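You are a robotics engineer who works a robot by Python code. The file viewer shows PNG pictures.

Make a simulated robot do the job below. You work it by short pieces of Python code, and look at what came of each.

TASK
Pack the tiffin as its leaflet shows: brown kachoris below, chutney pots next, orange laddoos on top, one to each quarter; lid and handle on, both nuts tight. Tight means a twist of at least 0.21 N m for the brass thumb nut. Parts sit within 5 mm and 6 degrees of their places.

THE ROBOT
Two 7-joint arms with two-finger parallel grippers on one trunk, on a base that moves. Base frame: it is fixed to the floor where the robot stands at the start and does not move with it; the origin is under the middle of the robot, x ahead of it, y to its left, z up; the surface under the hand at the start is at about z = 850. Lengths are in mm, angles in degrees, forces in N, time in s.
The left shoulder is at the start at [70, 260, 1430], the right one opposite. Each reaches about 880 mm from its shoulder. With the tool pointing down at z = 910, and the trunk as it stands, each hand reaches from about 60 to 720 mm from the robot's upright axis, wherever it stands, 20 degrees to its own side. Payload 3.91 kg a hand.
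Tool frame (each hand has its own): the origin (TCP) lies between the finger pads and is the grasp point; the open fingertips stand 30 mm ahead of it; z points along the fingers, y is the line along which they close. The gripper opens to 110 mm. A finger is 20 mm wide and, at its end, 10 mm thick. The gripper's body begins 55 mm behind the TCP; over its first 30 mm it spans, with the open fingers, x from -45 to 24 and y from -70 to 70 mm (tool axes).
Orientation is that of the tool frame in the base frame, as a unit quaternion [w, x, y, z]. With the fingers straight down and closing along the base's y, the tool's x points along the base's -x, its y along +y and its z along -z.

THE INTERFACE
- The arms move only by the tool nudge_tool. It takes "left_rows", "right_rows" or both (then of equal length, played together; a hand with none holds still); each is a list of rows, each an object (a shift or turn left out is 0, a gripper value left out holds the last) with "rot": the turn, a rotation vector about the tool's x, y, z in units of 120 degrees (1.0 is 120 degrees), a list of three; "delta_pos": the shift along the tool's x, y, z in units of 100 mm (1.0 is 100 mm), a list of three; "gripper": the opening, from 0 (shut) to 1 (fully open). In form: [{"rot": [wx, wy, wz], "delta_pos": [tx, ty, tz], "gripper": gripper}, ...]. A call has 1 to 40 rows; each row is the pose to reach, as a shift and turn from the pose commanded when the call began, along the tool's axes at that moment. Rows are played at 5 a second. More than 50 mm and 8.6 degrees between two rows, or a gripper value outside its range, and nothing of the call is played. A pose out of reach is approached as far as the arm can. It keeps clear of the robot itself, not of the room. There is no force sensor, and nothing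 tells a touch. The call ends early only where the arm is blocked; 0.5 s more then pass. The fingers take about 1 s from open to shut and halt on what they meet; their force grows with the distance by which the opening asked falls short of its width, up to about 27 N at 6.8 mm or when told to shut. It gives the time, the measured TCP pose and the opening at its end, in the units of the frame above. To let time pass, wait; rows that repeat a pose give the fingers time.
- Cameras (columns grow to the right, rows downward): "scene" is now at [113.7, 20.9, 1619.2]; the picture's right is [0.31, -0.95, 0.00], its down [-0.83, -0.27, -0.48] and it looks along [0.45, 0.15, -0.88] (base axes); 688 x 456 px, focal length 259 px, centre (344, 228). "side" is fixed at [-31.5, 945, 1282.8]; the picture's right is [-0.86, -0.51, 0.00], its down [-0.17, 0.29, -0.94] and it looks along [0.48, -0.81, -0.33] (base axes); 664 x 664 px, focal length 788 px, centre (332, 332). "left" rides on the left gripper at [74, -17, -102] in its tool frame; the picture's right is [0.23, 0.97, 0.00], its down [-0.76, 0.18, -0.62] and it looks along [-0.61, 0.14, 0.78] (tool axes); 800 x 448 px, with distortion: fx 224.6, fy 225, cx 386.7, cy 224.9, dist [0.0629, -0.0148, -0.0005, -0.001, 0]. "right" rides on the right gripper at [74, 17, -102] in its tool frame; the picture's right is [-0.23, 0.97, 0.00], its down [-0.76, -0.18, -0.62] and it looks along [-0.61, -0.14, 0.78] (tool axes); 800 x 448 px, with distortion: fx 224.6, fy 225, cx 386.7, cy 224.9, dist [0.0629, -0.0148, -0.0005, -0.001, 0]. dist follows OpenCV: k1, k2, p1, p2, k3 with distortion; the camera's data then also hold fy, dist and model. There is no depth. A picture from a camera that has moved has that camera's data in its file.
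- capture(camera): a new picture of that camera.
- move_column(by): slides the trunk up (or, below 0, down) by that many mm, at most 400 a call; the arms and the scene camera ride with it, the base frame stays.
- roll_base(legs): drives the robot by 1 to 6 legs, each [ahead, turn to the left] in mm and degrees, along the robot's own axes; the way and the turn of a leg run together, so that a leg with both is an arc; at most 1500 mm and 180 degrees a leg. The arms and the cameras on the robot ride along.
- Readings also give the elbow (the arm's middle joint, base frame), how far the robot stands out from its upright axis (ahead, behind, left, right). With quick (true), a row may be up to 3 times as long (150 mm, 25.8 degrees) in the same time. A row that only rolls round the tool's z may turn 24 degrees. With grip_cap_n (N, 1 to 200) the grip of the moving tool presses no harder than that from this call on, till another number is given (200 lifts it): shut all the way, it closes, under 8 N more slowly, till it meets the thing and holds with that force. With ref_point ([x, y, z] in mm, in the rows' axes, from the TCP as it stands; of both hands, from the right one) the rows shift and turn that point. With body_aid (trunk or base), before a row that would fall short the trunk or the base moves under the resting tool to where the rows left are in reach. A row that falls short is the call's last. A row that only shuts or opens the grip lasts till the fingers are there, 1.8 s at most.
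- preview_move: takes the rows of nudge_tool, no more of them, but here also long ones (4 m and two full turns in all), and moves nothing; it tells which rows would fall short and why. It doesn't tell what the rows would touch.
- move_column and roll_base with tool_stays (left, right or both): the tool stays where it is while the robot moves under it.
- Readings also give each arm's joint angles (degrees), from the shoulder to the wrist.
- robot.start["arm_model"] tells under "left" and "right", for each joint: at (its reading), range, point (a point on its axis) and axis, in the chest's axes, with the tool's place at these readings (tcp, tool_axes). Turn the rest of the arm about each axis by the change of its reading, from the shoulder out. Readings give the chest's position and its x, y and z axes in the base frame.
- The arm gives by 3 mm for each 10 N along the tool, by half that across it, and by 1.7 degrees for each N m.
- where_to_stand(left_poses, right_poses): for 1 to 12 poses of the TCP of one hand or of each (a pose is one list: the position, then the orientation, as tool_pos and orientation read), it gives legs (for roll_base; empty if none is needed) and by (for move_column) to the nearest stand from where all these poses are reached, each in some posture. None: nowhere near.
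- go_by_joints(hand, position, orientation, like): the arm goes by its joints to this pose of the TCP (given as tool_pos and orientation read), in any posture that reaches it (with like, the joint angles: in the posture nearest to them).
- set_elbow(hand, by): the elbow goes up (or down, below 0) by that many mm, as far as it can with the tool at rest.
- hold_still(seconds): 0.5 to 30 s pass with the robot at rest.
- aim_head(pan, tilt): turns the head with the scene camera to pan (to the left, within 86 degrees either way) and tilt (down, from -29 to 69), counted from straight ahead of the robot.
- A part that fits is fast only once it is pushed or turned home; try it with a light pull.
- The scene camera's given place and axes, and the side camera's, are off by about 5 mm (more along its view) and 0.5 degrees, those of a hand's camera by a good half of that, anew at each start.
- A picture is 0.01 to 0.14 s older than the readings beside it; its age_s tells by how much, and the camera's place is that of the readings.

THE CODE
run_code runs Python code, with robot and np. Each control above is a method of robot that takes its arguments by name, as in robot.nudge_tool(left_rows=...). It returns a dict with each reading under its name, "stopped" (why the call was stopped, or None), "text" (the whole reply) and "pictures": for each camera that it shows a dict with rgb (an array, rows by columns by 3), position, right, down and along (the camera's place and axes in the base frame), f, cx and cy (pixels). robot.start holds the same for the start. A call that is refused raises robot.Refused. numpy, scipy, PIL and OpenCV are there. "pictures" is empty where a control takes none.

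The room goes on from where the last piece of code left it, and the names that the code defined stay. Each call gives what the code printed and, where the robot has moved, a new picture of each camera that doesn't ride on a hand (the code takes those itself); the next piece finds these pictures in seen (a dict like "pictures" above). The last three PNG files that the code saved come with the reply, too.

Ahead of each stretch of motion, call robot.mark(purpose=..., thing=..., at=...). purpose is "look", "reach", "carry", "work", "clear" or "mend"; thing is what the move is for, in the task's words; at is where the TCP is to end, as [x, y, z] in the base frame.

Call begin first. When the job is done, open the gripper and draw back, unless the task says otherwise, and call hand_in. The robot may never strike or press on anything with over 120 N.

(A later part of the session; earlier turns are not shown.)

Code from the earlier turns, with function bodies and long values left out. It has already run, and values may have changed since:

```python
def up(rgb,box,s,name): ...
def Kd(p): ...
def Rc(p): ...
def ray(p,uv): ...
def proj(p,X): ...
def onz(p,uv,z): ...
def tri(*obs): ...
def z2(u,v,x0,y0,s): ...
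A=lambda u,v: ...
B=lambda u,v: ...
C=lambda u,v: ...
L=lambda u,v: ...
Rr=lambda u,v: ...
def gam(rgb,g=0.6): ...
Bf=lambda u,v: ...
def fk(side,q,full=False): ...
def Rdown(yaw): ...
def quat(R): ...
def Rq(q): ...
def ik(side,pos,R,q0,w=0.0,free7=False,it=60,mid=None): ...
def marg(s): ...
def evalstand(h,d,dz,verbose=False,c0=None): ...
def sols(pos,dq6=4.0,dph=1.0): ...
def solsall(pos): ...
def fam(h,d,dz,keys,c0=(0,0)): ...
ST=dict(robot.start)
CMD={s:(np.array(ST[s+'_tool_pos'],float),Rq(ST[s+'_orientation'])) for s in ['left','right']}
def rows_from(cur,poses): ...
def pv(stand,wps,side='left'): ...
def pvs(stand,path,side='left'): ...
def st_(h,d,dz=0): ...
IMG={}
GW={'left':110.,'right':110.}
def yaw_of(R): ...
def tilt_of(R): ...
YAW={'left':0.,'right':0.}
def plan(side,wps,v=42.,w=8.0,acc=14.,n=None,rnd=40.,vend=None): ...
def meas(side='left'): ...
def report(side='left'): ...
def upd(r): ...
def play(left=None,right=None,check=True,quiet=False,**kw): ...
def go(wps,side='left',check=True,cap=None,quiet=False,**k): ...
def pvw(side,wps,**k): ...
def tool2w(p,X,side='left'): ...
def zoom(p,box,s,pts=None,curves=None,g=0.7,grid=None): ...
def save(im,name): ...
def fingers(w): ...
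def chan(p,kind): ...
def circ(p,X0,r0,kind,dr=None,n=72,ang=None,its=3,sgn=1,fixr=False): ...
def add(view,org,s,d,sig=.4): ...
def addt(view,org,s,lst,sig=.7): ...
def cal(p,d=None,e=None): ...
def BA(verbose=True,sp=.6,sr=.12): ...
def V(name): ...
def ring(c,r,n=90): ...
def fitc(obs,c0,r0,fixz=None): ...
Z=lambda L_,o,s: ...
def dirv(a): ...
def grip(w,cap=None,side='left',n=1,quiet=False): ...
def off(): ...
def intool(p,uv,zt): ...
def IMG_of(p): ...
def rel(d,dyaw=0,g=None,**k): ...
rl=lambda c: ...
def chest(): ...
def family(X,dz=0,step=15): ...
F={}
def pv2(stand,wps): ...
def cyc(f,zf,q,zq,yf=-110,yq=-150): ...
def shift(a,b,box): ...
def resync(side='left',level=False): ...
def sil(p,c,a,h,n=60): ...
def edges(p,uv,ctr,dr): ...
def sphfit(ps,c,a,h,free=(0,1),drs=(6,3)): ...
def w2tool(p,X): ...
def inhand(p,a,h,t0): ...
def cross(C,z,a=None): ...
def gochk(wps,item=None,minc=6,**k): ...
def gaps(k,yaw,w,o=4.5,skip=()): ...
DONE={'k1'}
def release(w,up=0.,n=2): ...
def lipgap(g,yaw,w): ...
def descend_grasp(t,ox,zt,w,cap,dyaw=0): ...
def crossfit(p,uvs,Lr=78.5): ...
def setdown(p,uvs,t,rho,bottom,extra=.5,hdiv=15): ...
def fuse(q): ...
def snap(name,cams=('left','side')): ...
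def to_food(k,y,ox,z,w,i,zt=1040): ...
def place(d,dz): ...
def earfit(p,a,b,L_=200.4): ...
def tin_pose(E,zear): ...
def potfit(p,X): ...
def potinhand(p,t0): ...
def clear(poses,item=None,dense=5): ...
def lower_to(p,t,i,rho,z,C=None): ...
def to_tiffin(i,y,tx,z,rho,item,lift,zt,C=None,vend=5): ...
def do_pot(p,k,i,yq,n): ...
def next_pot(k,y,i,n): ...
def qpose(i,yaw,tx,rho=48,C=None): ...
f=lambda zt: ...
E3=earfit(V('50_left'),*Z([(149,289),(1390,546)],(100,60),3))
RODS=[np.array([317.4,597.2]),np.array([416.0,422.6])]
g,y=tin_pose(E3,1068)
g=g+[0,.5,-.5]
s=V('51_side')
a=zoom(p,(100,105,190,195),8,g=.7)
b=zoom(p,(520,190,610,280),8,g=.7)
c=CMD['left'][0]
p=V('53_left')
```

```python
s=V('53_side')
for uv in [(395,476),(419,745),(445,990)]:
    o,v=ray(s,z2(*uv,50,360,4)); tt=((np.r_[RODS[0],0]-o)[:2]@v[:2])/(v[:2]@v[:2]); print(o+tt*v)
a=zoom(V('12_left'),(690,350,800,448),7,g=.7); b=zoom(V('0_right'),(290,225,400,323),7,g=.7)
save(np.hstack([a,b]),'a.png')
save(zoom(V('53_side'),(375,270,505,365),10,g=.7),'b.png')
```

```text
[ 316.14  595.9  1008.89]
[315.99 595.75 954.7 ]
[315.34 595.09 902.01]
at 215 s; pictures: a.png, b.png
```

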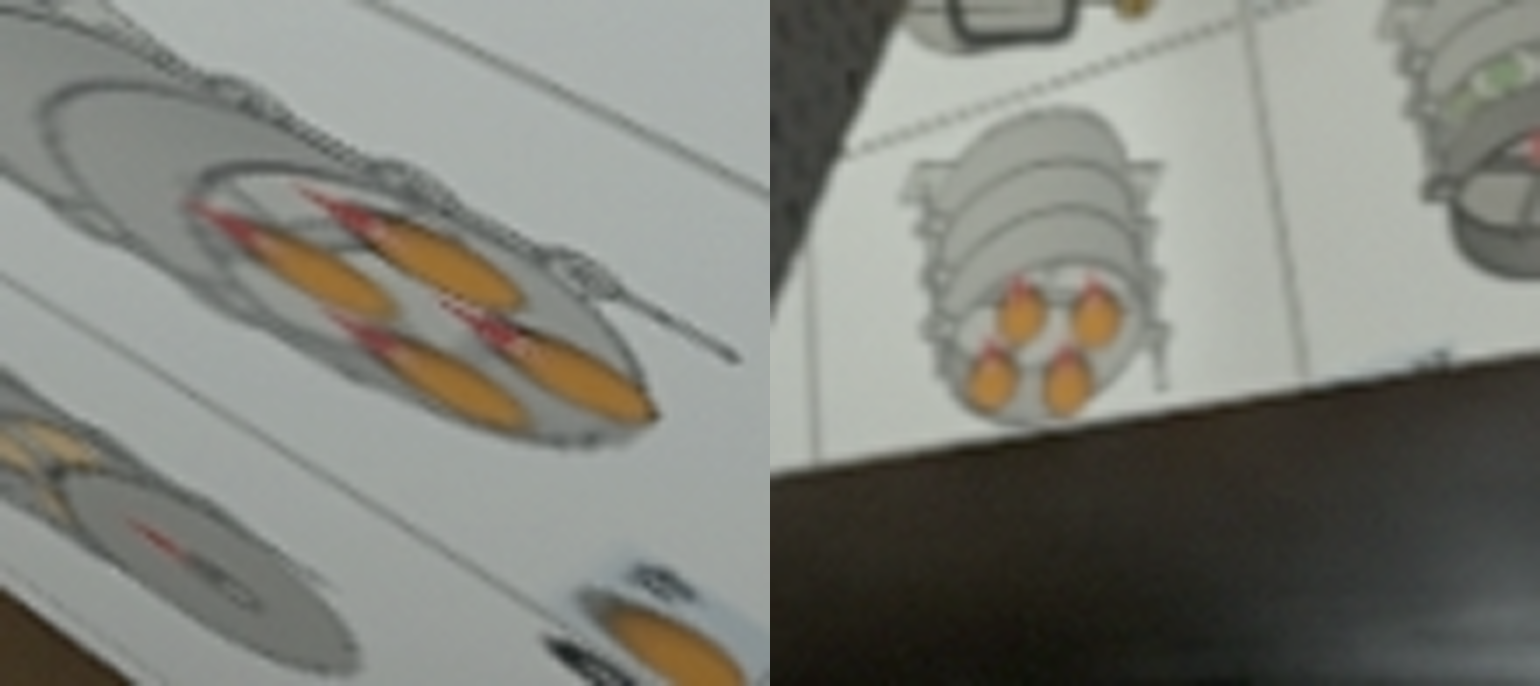

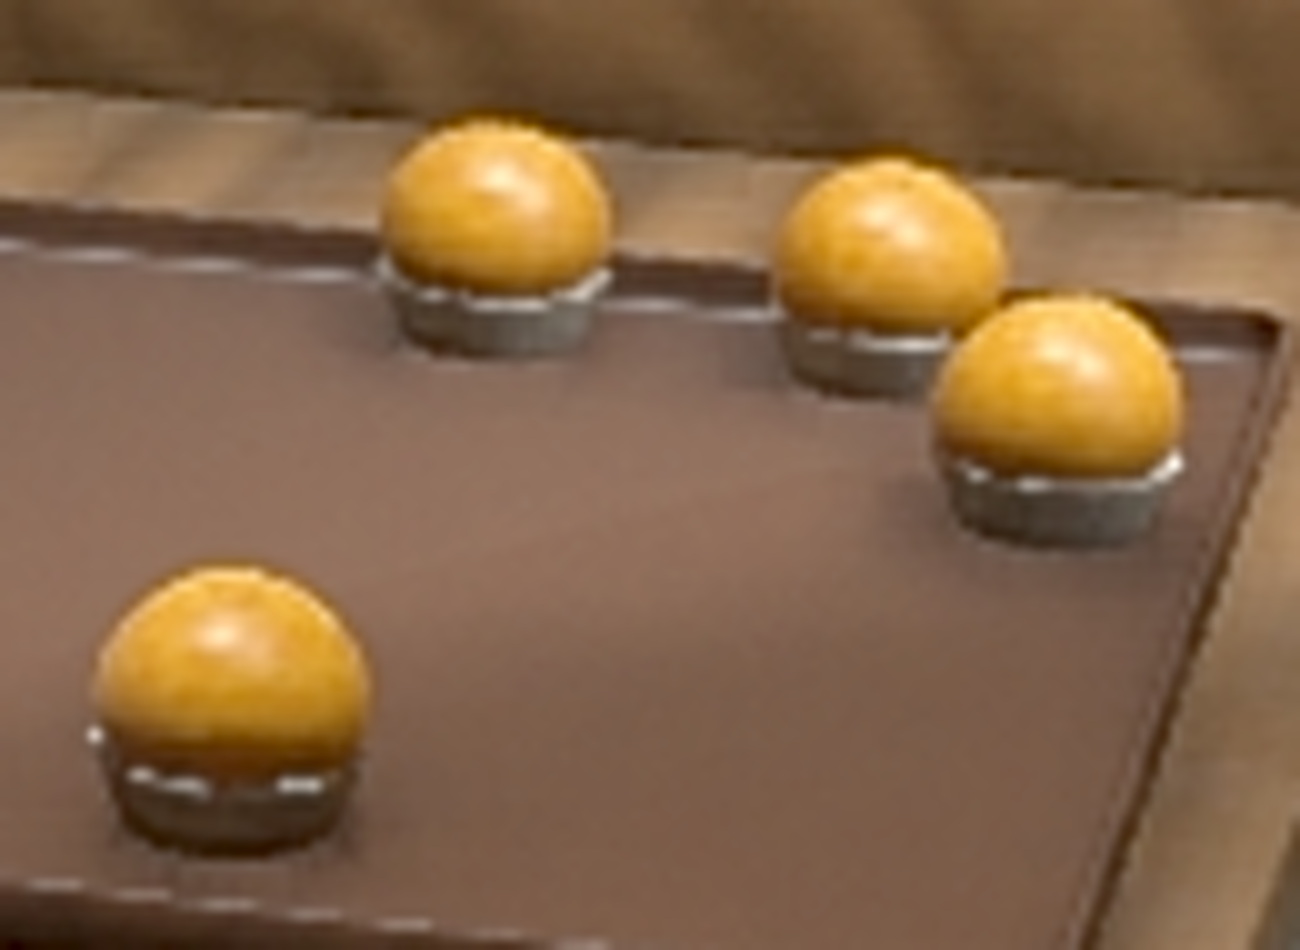

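```python
robot.mark(purpose='clear',thing='third tin',at=[356,504,1075])
release(20)
snap('54'); print('tin moved',shift(IMG['53_side'],IMG['54_side'],(130,465,170,495)))
robot.mark(purpose='reach',thing='first laddoo',at=[465,-96,897])
to_food('l1',-160,2.5,935,54,0,zt=1075)
l,sd=snap('55'); p=V('55_left')
x,e,E=sphfit([p,V('55_side')],F['l1'],20.5,18,free=(0,1,2,3,4)); print(x,e)
x,e,E=sphfit([p],F['l1'],20.5,18,free=(0,1,3)); print(x,e)
x,e,E=sphfit([p],F['l1'],20.5,18); print(x,e,w2tool(p,x[:3]))
save(zoom(p,(280,90,500,250),5,E[0],g=.7),'b.png')
save(zoom(V('55_side'),(50,360,310,664),3,g=.6),'c.png')
```

```text
left t 216.0 pos [ 355.4  504.3 1004.2] yaw -150.20 tilt [0.22 0.06] w 20.5 | meas-cmd [-0.75 -0.31  1.6 ] [0.22 0.06 0.26] | q [67.3, 134.5, -131.4, 110.9, -30.8, -2.4, -55.2] stopped None
54 fused [ 355.21  504.77 1003.94] -cmd [-0.94  0.17  1.34]
tin moved (array([0.25, 0.25]), 0.893)
rows 25 rod clearance (36.7, 'rail', 0)
left t 221.4 pos [462.6 -98.4 933.2] yaw -160.08 tilt [ 0.25 -0.07] w 53.4 | meas-cmd [ 0.35 -1.24 -1.8 ] [ 0.25 -0.07 -0.08] | q [74.8, 29.0, -115.1, 117.3, -66.5, -26.3, 52.1] stopped None
55 fused [463.01 -98.45 933.77] -cmd [ 0.76 -1.3  -1.23]
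[464.72 -95.52 873.17  21.13  14.66] 0.41832806238554454
[465.2  -95.25 874.24  20.86  18.  ] 0.25190057258488885
[465.43 -95.36 874.24  20.5   18.  ] 0.3970607748540953 [ 3.19 -1.85 59.54]
at 221 s; pictures: scene, side, b.png, c.png
```

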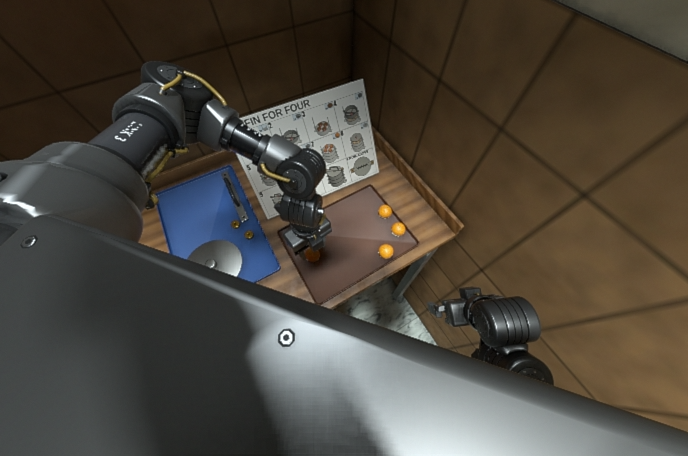

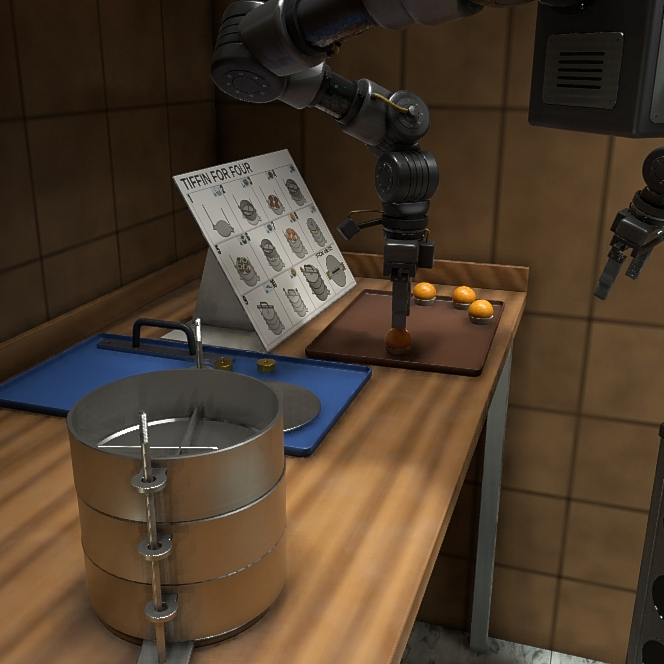

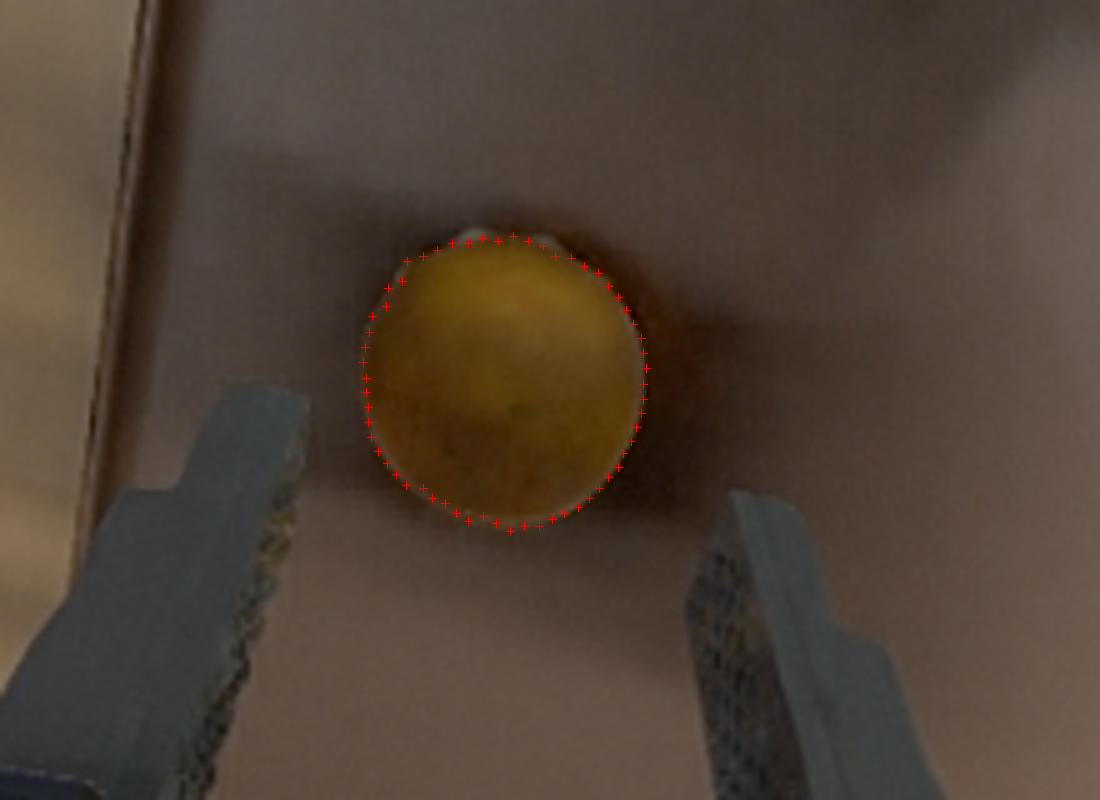

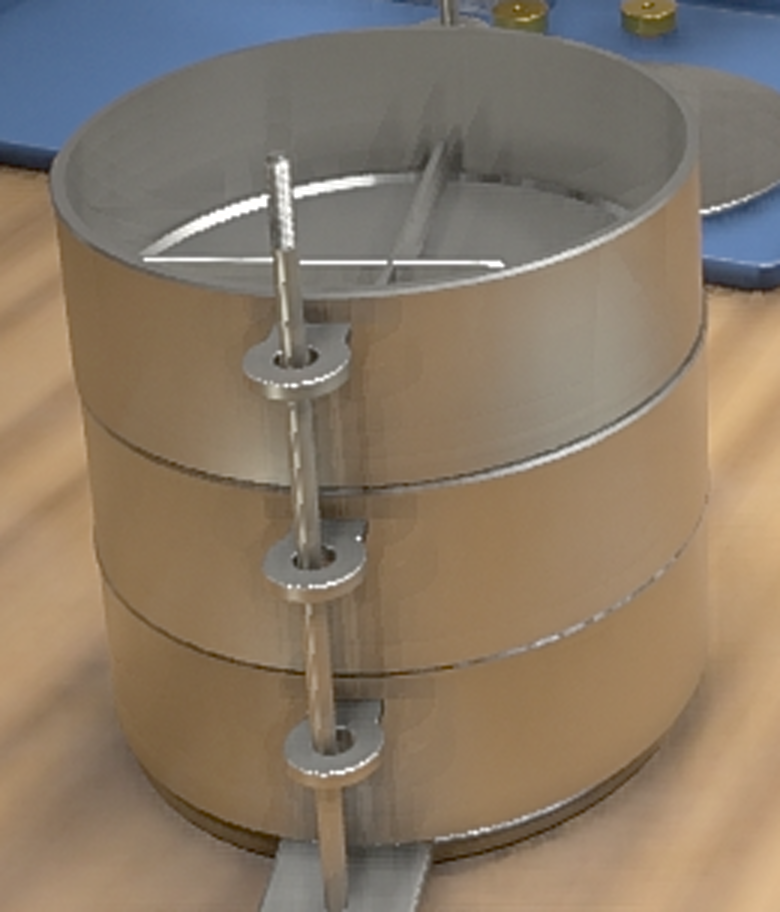

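```python
TC=np.array([366.7,510.2,0])
def lad_fit(p,k):
    x,e,E=sphfit([p],np.r_[F[k][:2],874.3],20.9,18); F[k]=x[:3].copy(); print(k,x,e,w2tool(p,x[:3])); return E[0]
def do_lad(p,k,i,yq,ox,n,above=0):
    descend_grasp(w2tool(p,F[k]),ox,22.5,52,6)
    snap(n+'a',('left',)); q=V(n+'a_left'); t,e=inhand(q,20.9,18,(ox,0,22.5)); print(t,e)
    assert 39<ST['left_gripper_width']<45 and np.abs(t-[ox,0,22.5]).max()<4
    DONE.add(k); z=q['st']['left_tool_pos'][2]+(1008.8-902.5)+11-1.2+above; tx=(t[0]+ox)/2; g=qpose(i,yq,tx,47)
    robot.mark(purpose='carry',thing='laddoo to its quarter',at=[g[0],g[1],z-above])
    to_tiffin(i,yq,tx,z,47,44,985,1085,vend=2.5)
    snap(n+'b'); q=V(n+'b_left'); t,e=inhand(q,20.9,18,t); print(t,'from centre',tool2w(q,t)[0]-TC)
    save(zoom(q,(200,40,600,300),3,None,[proj(q,cross(TC,983))],g=.7),'a.png')
    save(zoom(V(n+'b_side'),(50,330,310,560),4,g=.6),'c.png')
lad_fit(p,'l1')
do_lad(p,'l1',0,-195.5,2.5,'56',above=12)
```

```text
l1 [465.22 -95.22 874.3   20.9   18.  ] 0.2328085217472431 [ 3.05 -2.05 59.48]
left t 223.0 pos [461.1 -95.  897.3] yaw -160.08 tilt [ 0.25 -0.07] w 51.7 | meas-cmd [-0.96  0.04 -0.72] [ 0.25 -0.07 -0.08] | q [70.1, 28.9, -115.8, 112.0, -62.6, -28.9, 46.3] stopped None
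left t 224.1 pos [462.  -95.1 896.9] yaw -160.08 tilt [ 0.25 -0.07] w 41.8 | meas-cmd [-0.06 -0.06 -1.12] [ 0.25 -0.07 -0.08] | q [70.2, 28.8, -115.7, 111.9, -62.7, -28.8, 46.4] stopped None
56a fused [462.01 -95.51 896.94] -cmd [-0.05 -0.47 -1.08]
[ 4.    0.04 22.31] 0.2576392112616652
rows 34 rod clearance (18.3, 'rail', 33)
left t 231.3 pos [ 317.2  523.3 1026.4] yaw 164.71 tilt [ 0.11 -0.02] w 41.8 | meas-cmd [-1.58 -1.33  1.36] [ 0.11 -0.02  0.21] | q [63.1, 139.1, -132.8, 110.8, -26.9, 1.4, -105.0] stopped None
56b fused [ 317.28  523.75 1026.01] -cmd [-1.5  -0.88  0.97]
[ 3.68  0.08 22.89] from centre [ -45.88   12.57 1003.11]
at 231 s; pictures: scene, side, a.png, c.png
```

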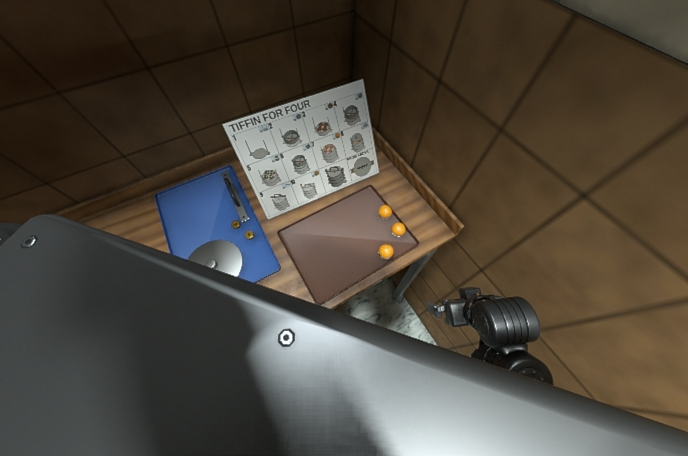

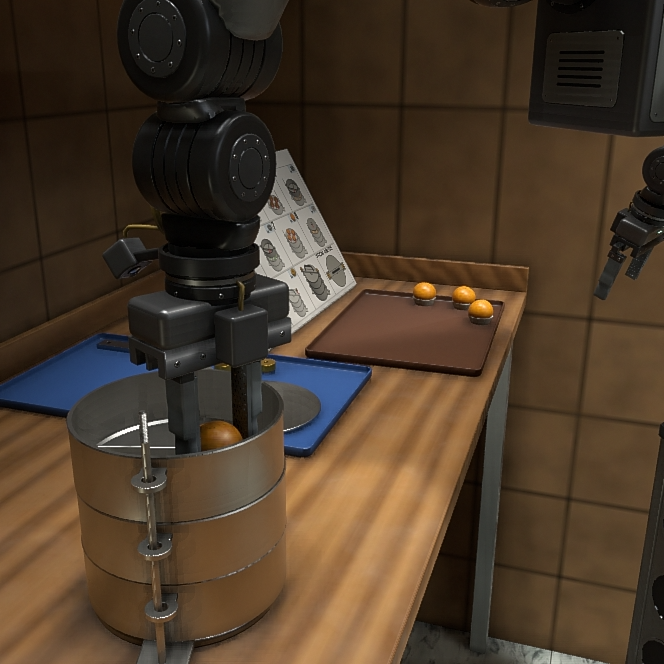

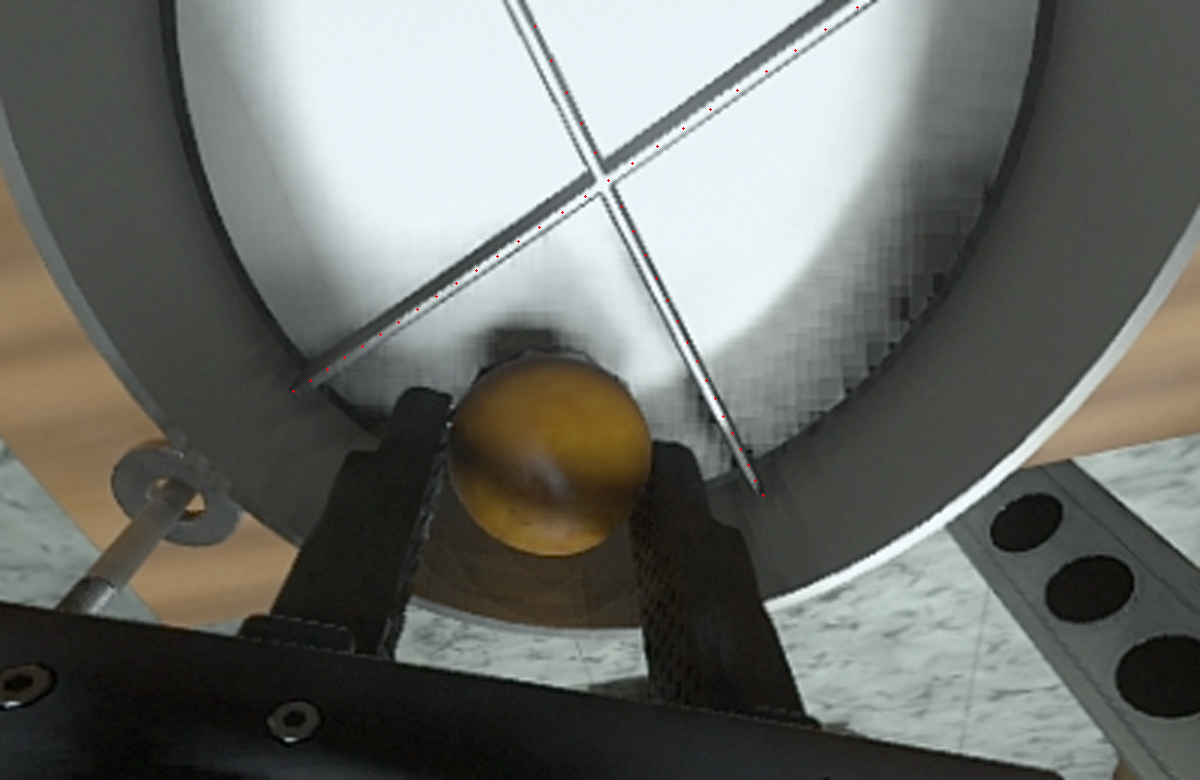

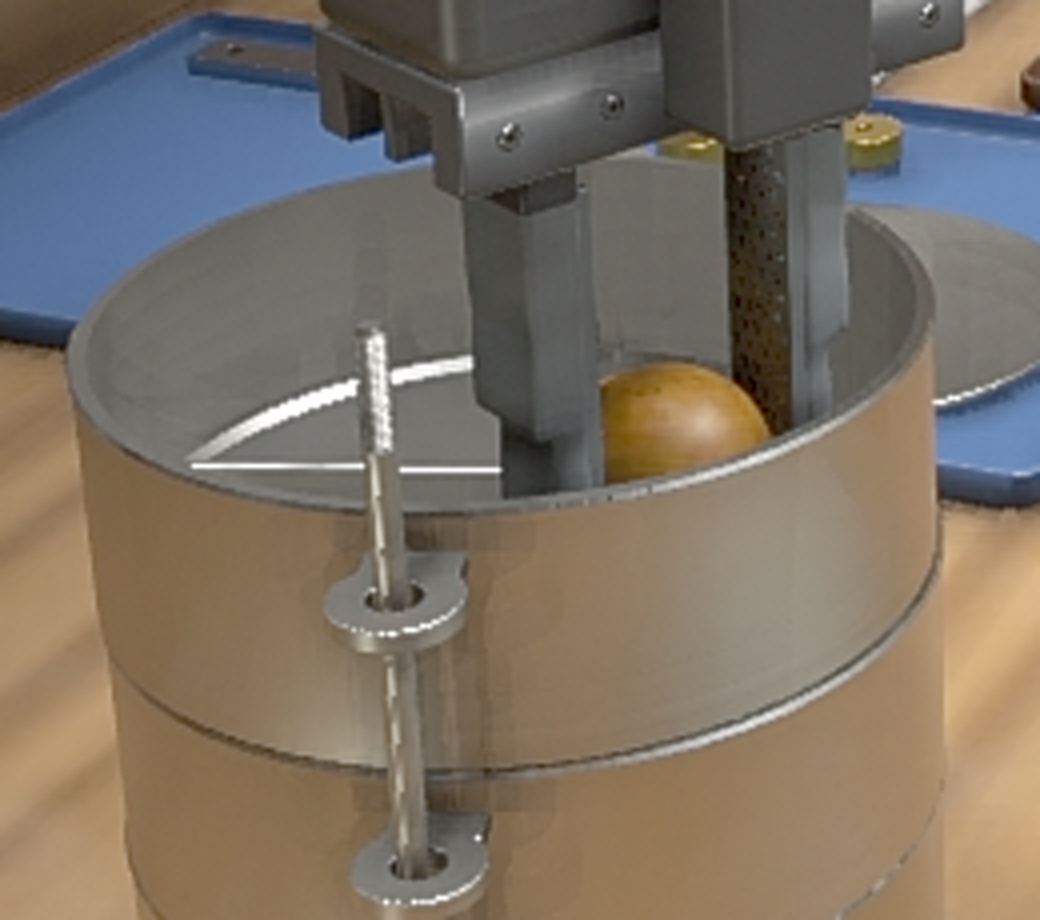

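```python
place((0,0),12.3)
def next_lad(k,y,ox,i,n):
    snap(n+'q',('left',)); t0=inhand(V(n+'q_left'),20.9,18,(0,0,22.5))[0]
    assert off()[2]<3.5
    c=CMD['left'][0]; robot.mark(purpose='clear',thing='laddoo',at=[c[0],c[1],1075]); release(49)
    snap(n+'r',('left',)); print('held',t0,'settled',inhand(V(n+'r_left'),20.9,18,t0)[0])
    robot.mark(purpose='reach',thing='next laddoo',at=[F[k][0],F[k][1],897]); print('gap',gaps(k,y,54,ox,DONE))
    to_food(k,y,ox,935,53,i,zt=1075)
    snap(n); p=V(n+'_left'); E=lad_fit(p,k)
    save(zoom(p,(250,70,550,270),4,E,g=.7),'b.png'); save(zoom(V(n+'_side'),(50,330,310,560),3,g=.6),'c.png'); return p
p=next_lad('l2',-165,-2.5,0,'57')
```

```text
left t 232.3 pos [ 318.3  524.5 1013.9] yaw 164.71 tilt [ 0.11 -0.02] w 41.8 | meas-cmd [-0.48 -0.13  1.16] [ 0.11 -0.02  0.21] | q [64.9, 138.1, -134.5, 109.7, -26.4, 0.7, -105.2] stopped None
57q fused [ 318.34  524.91 1014.29] -cmd [-0.43  0.28  1.56]
left t 232.8 pos [ 318.3  524.6 1013.7] yaw 164.71 tilt [ 0.11 -0.02] w 49.3 | meas-cmd [-0.48 -0.03  0.96] [ 0.11 -0.02  0.21] | q [64.9, 138.1, -134.6, 109.7, -26.4, 0.8, -105.3] stopped None
57r fused [ 318.39  525.05 1014.04] -cmd [-0.38  0.42  1.3 ]
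held [ 3.56  0.29 23.12] settled [ 3.73  0.58 22.5 ]
gap (np.float64(41.4), 'l3')
rows 31 rod clearance (9.6, 'rail', 0)
left t 239.4 pos [ 539.2 -351.9  934. ] yaw -165.30 tilt [ 0.13 -0.1 ] w 52.9 | meas-cmd [ 1.39 -1.45 -1.  ] [ 0.13 -0.1  -0.3 ] | q [75.6, -4.3, -110.3, 49.2, -66.3, 1.1, 17.5] stopped None
57 fused [ 538.77 -350.99  933.87] -cmd [ 0.95 -0.53 -1.13]
l2 [ 538.03 -353.23  874.3    20.9    18.  ] 0.37733285790626603 [-1.39  2.03 59.56]
at 239 s; pictures: scene, side, b.png, c.png
```

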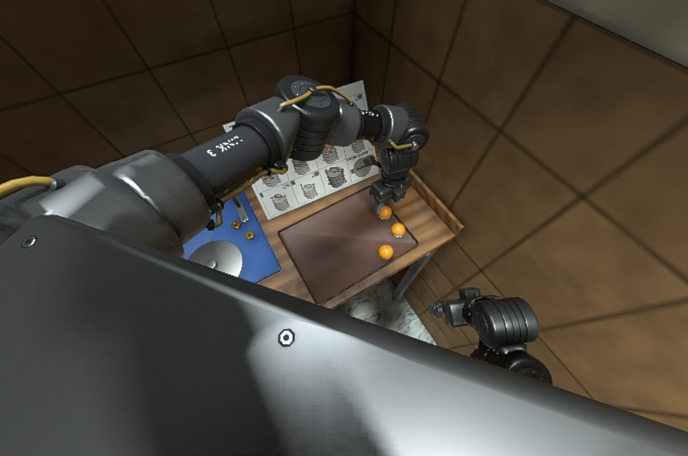

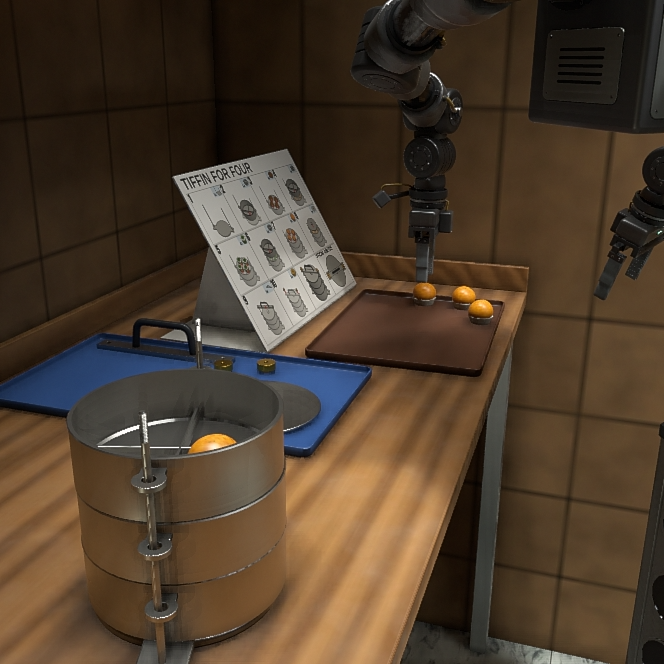

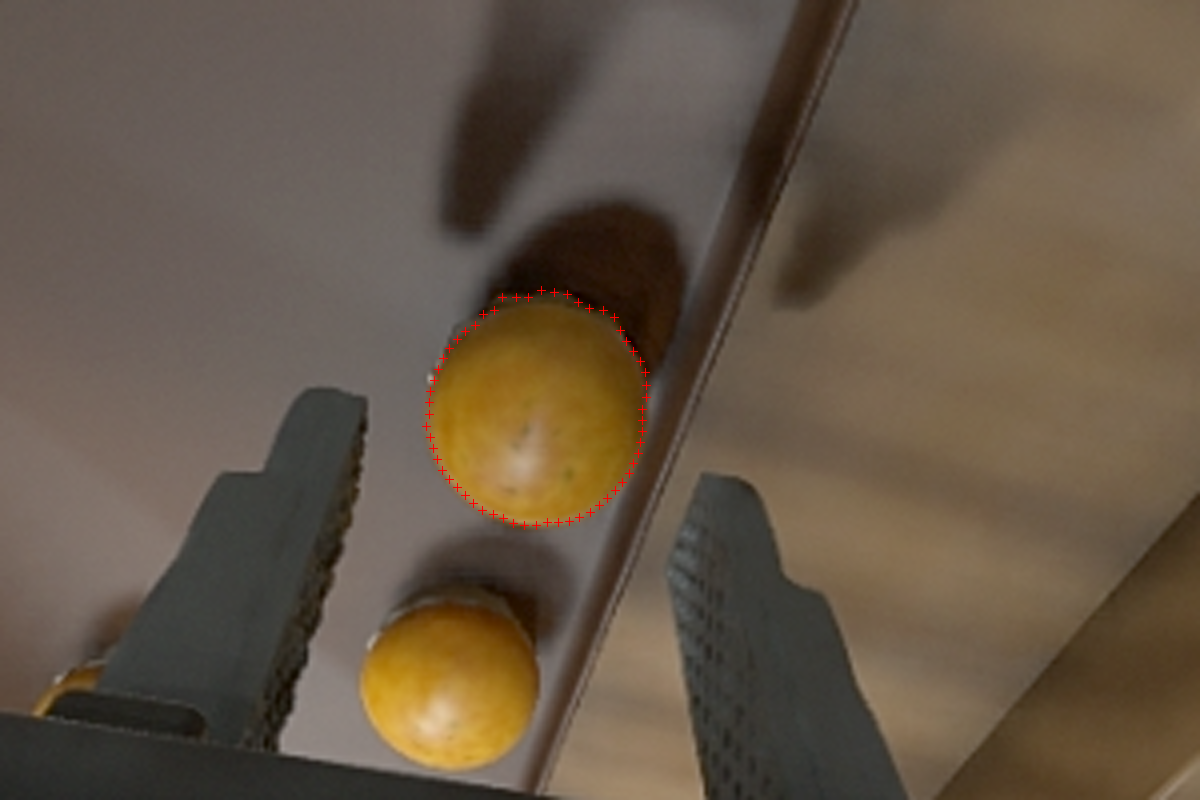

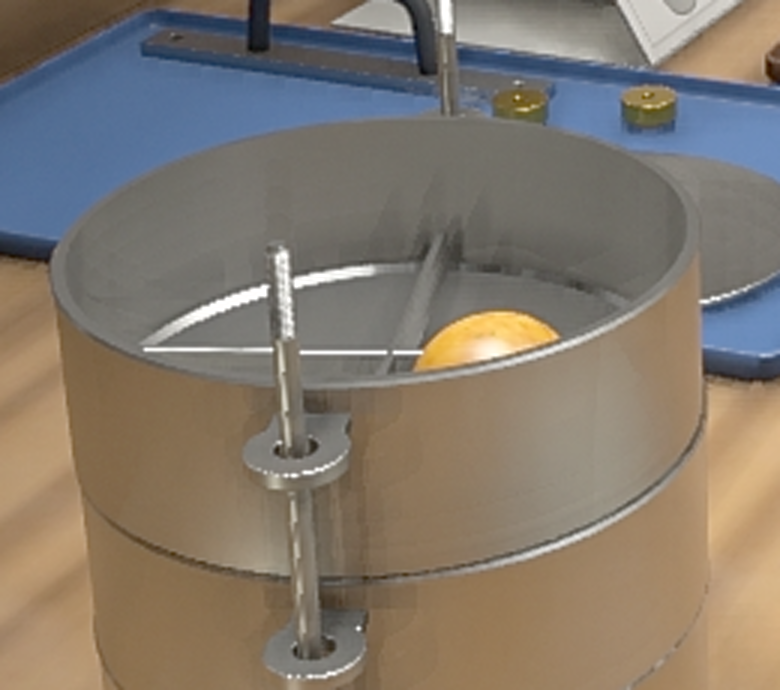

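```python
import inspect
print(CMD['left'][0], YAW, GW, F)
save(IMG['57_left']['rgb'],'a.png')
```

```text
[ 537.81 -350.45  935.  ] {'left': np.float64(-165.0), 'right': 0.0} {'left': np.float64(53.0), 'right': 110.0} {'k1': array([552.73, -45.43, 866.31]), 'k2': array([ 394.8 , -118.19,  866.07]), 'k3': array([ 468.79, -203.71,  866.56]), 'k4': array([ 466.95, -306.66,  865.49]), 'l1': array([465.22, -95.22, 874.3 ]), 'l2': array([ 538.03, -353.23,  874.3 ]), 'l3': array([ 465.7 , -365.1 ,  875.17]), 'l4': array([ 408.53, -300.56,  875.15]), 'p1': array([ 562.96, -154.73,  887.8 ]), 'p2': array([ 581.06, -222.87,  887.8 ]), 'p3': array([ 599.46, -309.38,  887.8 ]), 'p4': array([ 388.3, -210.4,  887.8])}
at 239 s; pictures: a.png
```

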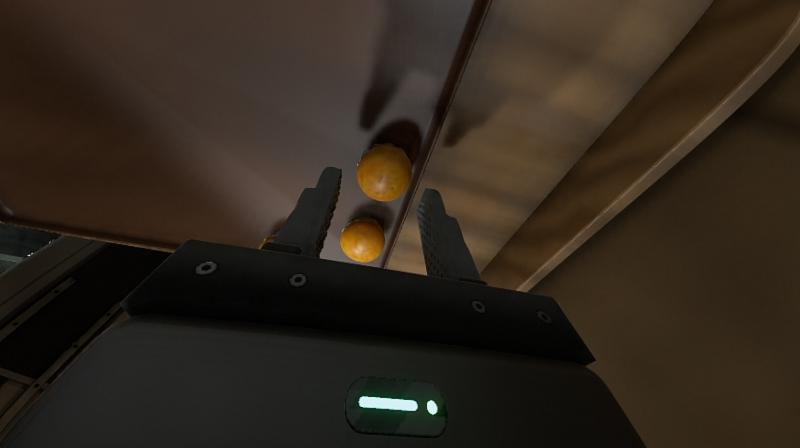

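```python
print(w2tool(p,F['l2']), ST['left_tool_pos'])
```

```text
[-1.39  2.03 59.56] [539.2, -351.9, 934.0]
at 239 s; pictures: none, as the robot has not moved
```

```python
robot.mark(purpose='reach',thing='second laddoo',at=[538,-351,897])
do_lad(p,'l2',2,-195.5,-2.5,'58'); print(off())
```

```text
left t 240.9 pos [ 538.5 -352.3  896.5] yaw -165.30 tilt [ 0.01 -0.11] w 52.9 | meas-cmd [-0.91 -0.18 -1.44] [ 0.01 -0.11 -0.3 ] | q [71.4, -8.0, -113.6, 39.0, -62.6, 3.5, 12.9] stopped None
left t 242.1 pos [ 538.8 -352.7  896.2] yaw -165.30 tilt [ 0.01 -0.11] w 42.6 | meas-cmd [-0.61 -0.58 -1.74] [ 0.01 -0.11 -0.3 ] | q [71.3, -8.2, -113.7, 38.5, -62.6, 3.8, 12.7] stopped None
58a fused [ 539.25 -352.46  895.8 ] -cmd [-0.16 -0.34 -2.14]
[-1.66 -0.04 21.31] 0.35433899484152676
rows 38 rod clearance (10.7, 'rail', 37)
left t 250.1 pos [ 413.7  496.9 1012.3] yaw 164.71 tilt [0. 0.] w 42.3 | meas-cmd [-0.8  -1.18  0.4 ] [0.   0.   0.21] | q [79.7, 134.9, -119.6, 108.0, -52.7, -3.7, -99.0] stopped None
58b fused [ 413.22  497.38 1012.38] -cmd [-1.28 -0.7   0.48]
[-2.02  0.32 21.54] from centre [ 44.46 -12.59 990.84]
[-0.8  -1.18  0.4 ]
at 250 s; pictures: scene, side, a.png, c.png
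```

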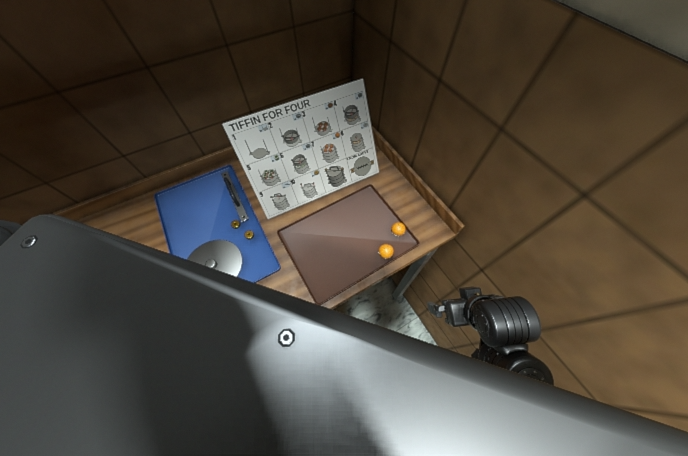

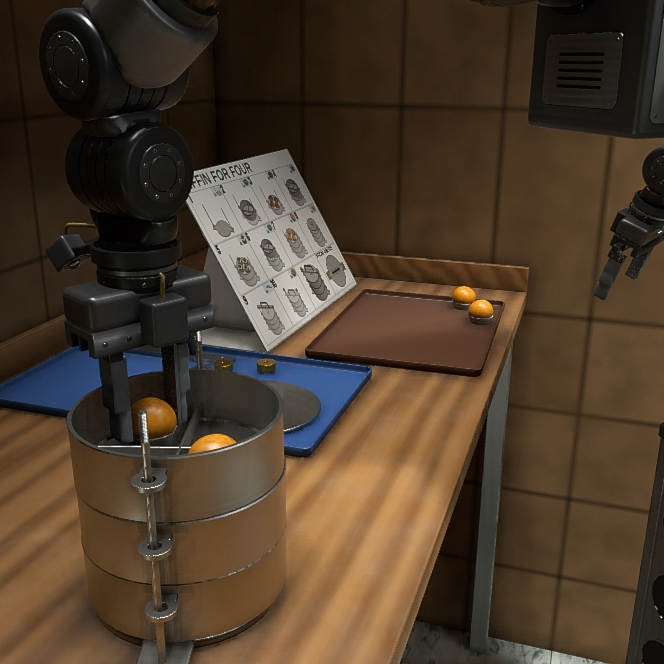

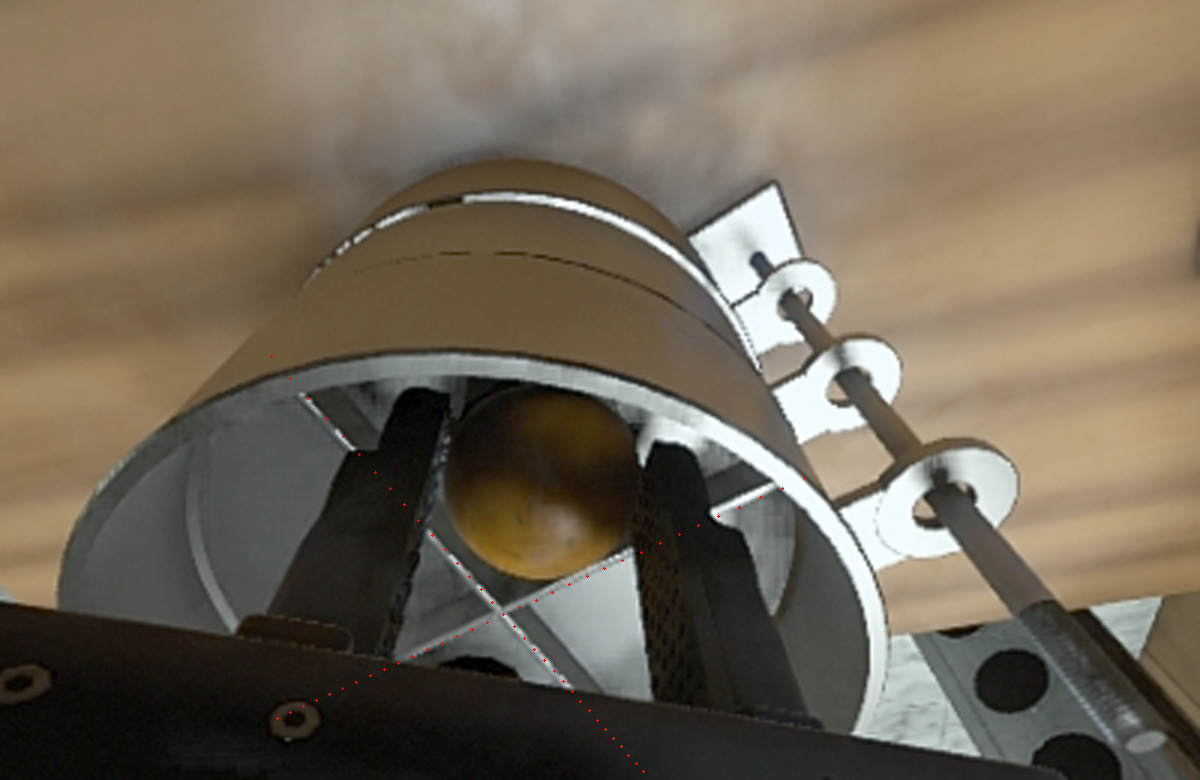

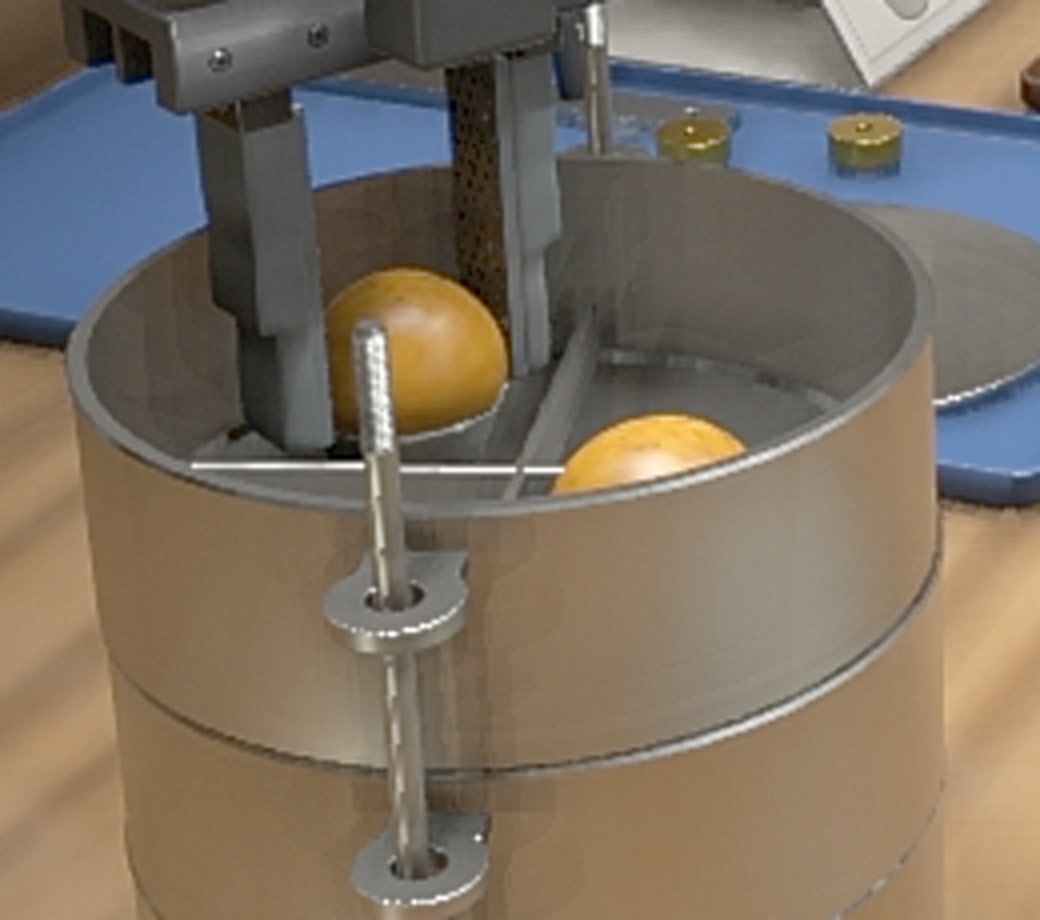

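```python
p=next_lad('l3',-105.5,2.5,2,'59')
```

```text
59q fused [ 413.22  497.38 1012.38] -cmd [-1.28 -0.7   0.48]
left t 250.7 pos [ 413.8  497.2 1012.1] yaw 164.71 tilt [0. 0.] w 49.1 | meas-cmd [-0.7  -0.88  0.2 ] [0.   0.   0.21] | q [79.7, 134.8, -119.6, 107.9, -52.7, -3.6, -99.0] stopped None
59r fused [ 413.32  497.68 1012.13] -cmd [-1.18 -0.4   0.23]
held [-1.37  0.5  20.55] settled [-0.52  0.47 19.35]
gap (np.float64(29.6), 'l4')
rows 29 rod clearance (11.4, 'rail', 0)
left t 257.1 pos [ 466.  -367.9  932.3] yaw -105.53 tilt [-0.16  0.02] w 53.5 | meas-cmd [ 0.97 -0.39 -2.7 ] [-0.16  0.02 -0.03] | q [75.5, -8.1, -110.1, 57.6, -67.2, -2.9, 88.6] stopped None
59 fused [ 465.74 -368.29  932.63] -cmd [ 0.71 -0.78 -2.37]
l3 [ 466.33 -368.47  874.3    20.9    18.  ] 0.19996265541593417 [ 0.11  0.55 58.33]
at 257 s; pictures: scene, side, b.png, c.png
```

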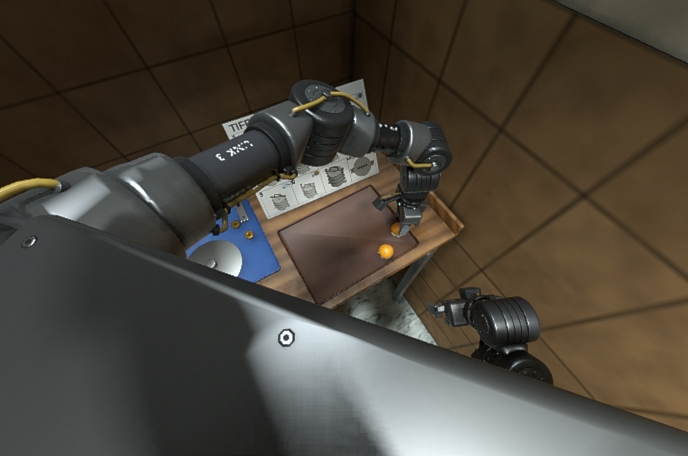

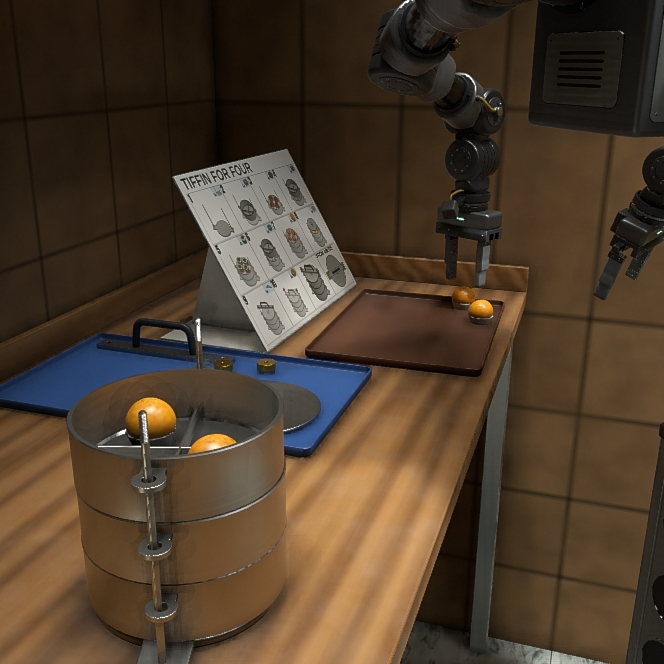

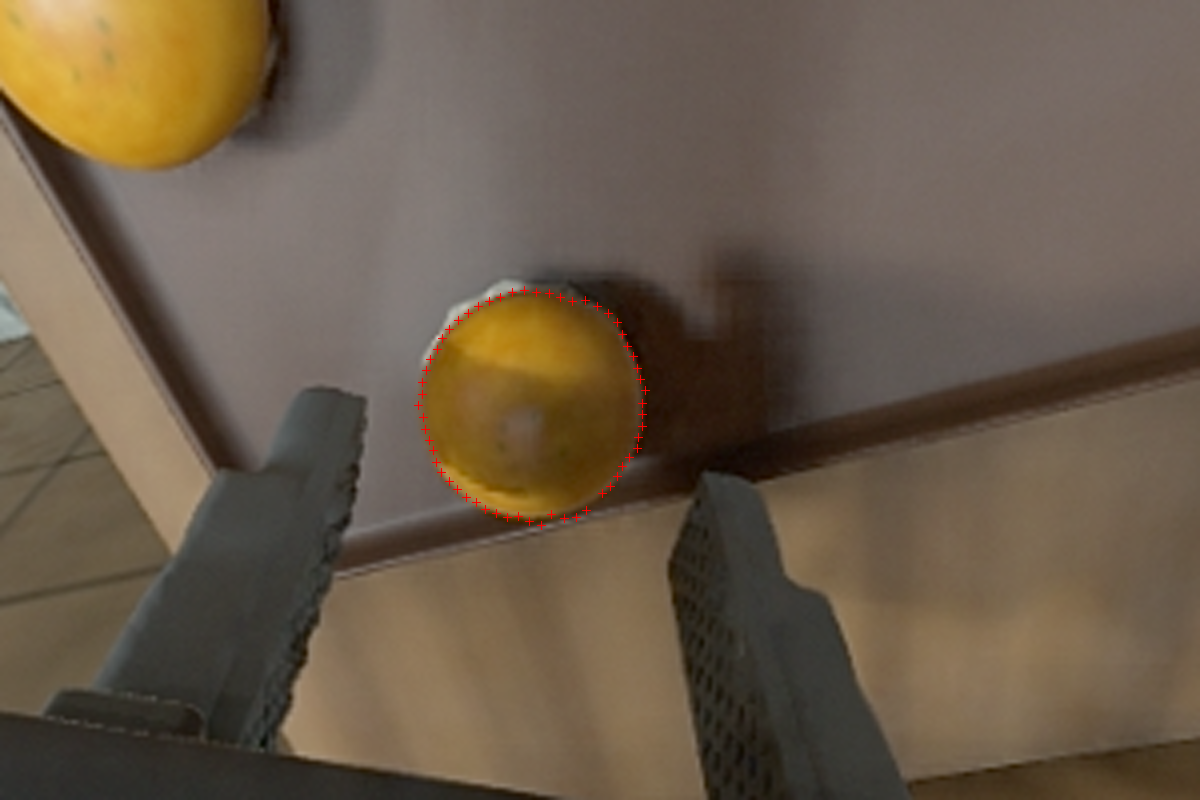

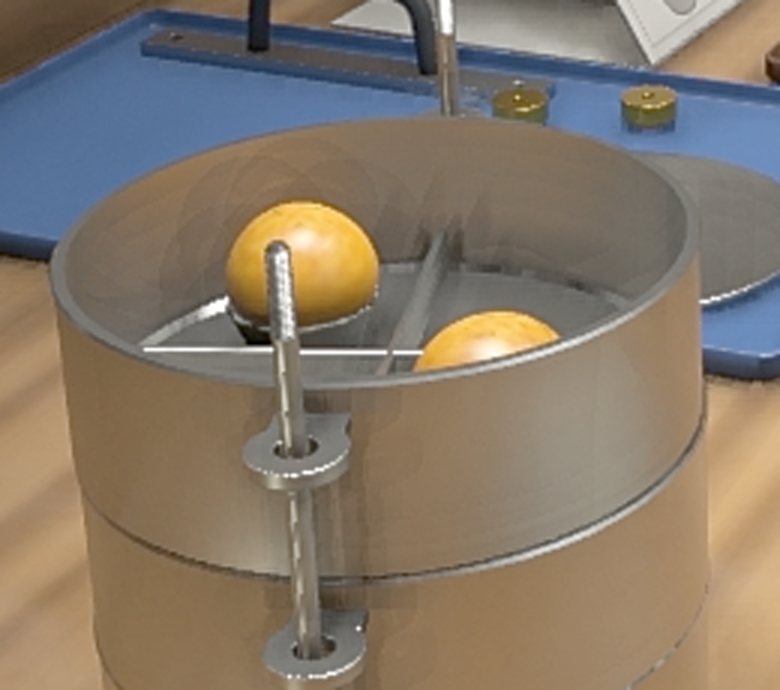

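```python
robot.mark(purpose='reach',thing='third laddoo',at=[F['l3'][0],F['l3'][1],897])
do_lad(p,'l3',1,-105.5,2.5,'60'); print(off())
```

```text
left t 259.2 pos [ 465.6 -369.5  897.1] yaw -105.37 tilt [ 0.07 -0.09] w 53.5 | meas-cmd [ 0.67  0.46 -2.07] [ 0.07 -0.09  0.13] | q [71.6, -10.8, -112.7, 49.3, -64.0, -1.9, 84.1] stopped None
left t 260.6 pos [ 465.6 -369.9  896.8] yaw -105.37 tilt [0.09 0.07] w 42.0 | meas-cmd [ 0.67  0.06 -2.37] [0.09 0.07 0.13] | q [71.5, -10.9, -112.7, 48.9, -64.0, -1.7, 84.0] stopped None
60a fused [ 464.55 -370.26  896.96] -cmd [-0.38 -0.29 -2.22]
[ 3.75  0.93 21.25] 0.3172968768229456
rows 40 rod clearance (9.8, 'rail', 39)
left t 268.9 pos [ 353.1  462.8 1013.9] yaw -105.37 tilt [ 0.07 -0.09] w 42.0 | meas-cmd [-0.71 -0.1   0.84] [ 0.07 -0.09  0.13] | q [66.8, 135.9, -128.6, 119.8, -33.6, -8.5, -5.9] stopped None
60b fused [ 353.91  462.99 1014.39] -cmd [0.1  0.09 1.34]
[ 1.98  0.37 23.99] from centre [-11.89 -45.37 990.4 ]
[-0.71 -0.1   0.84]
at 269 s; pictures: scene, side, a.png, c.png
```

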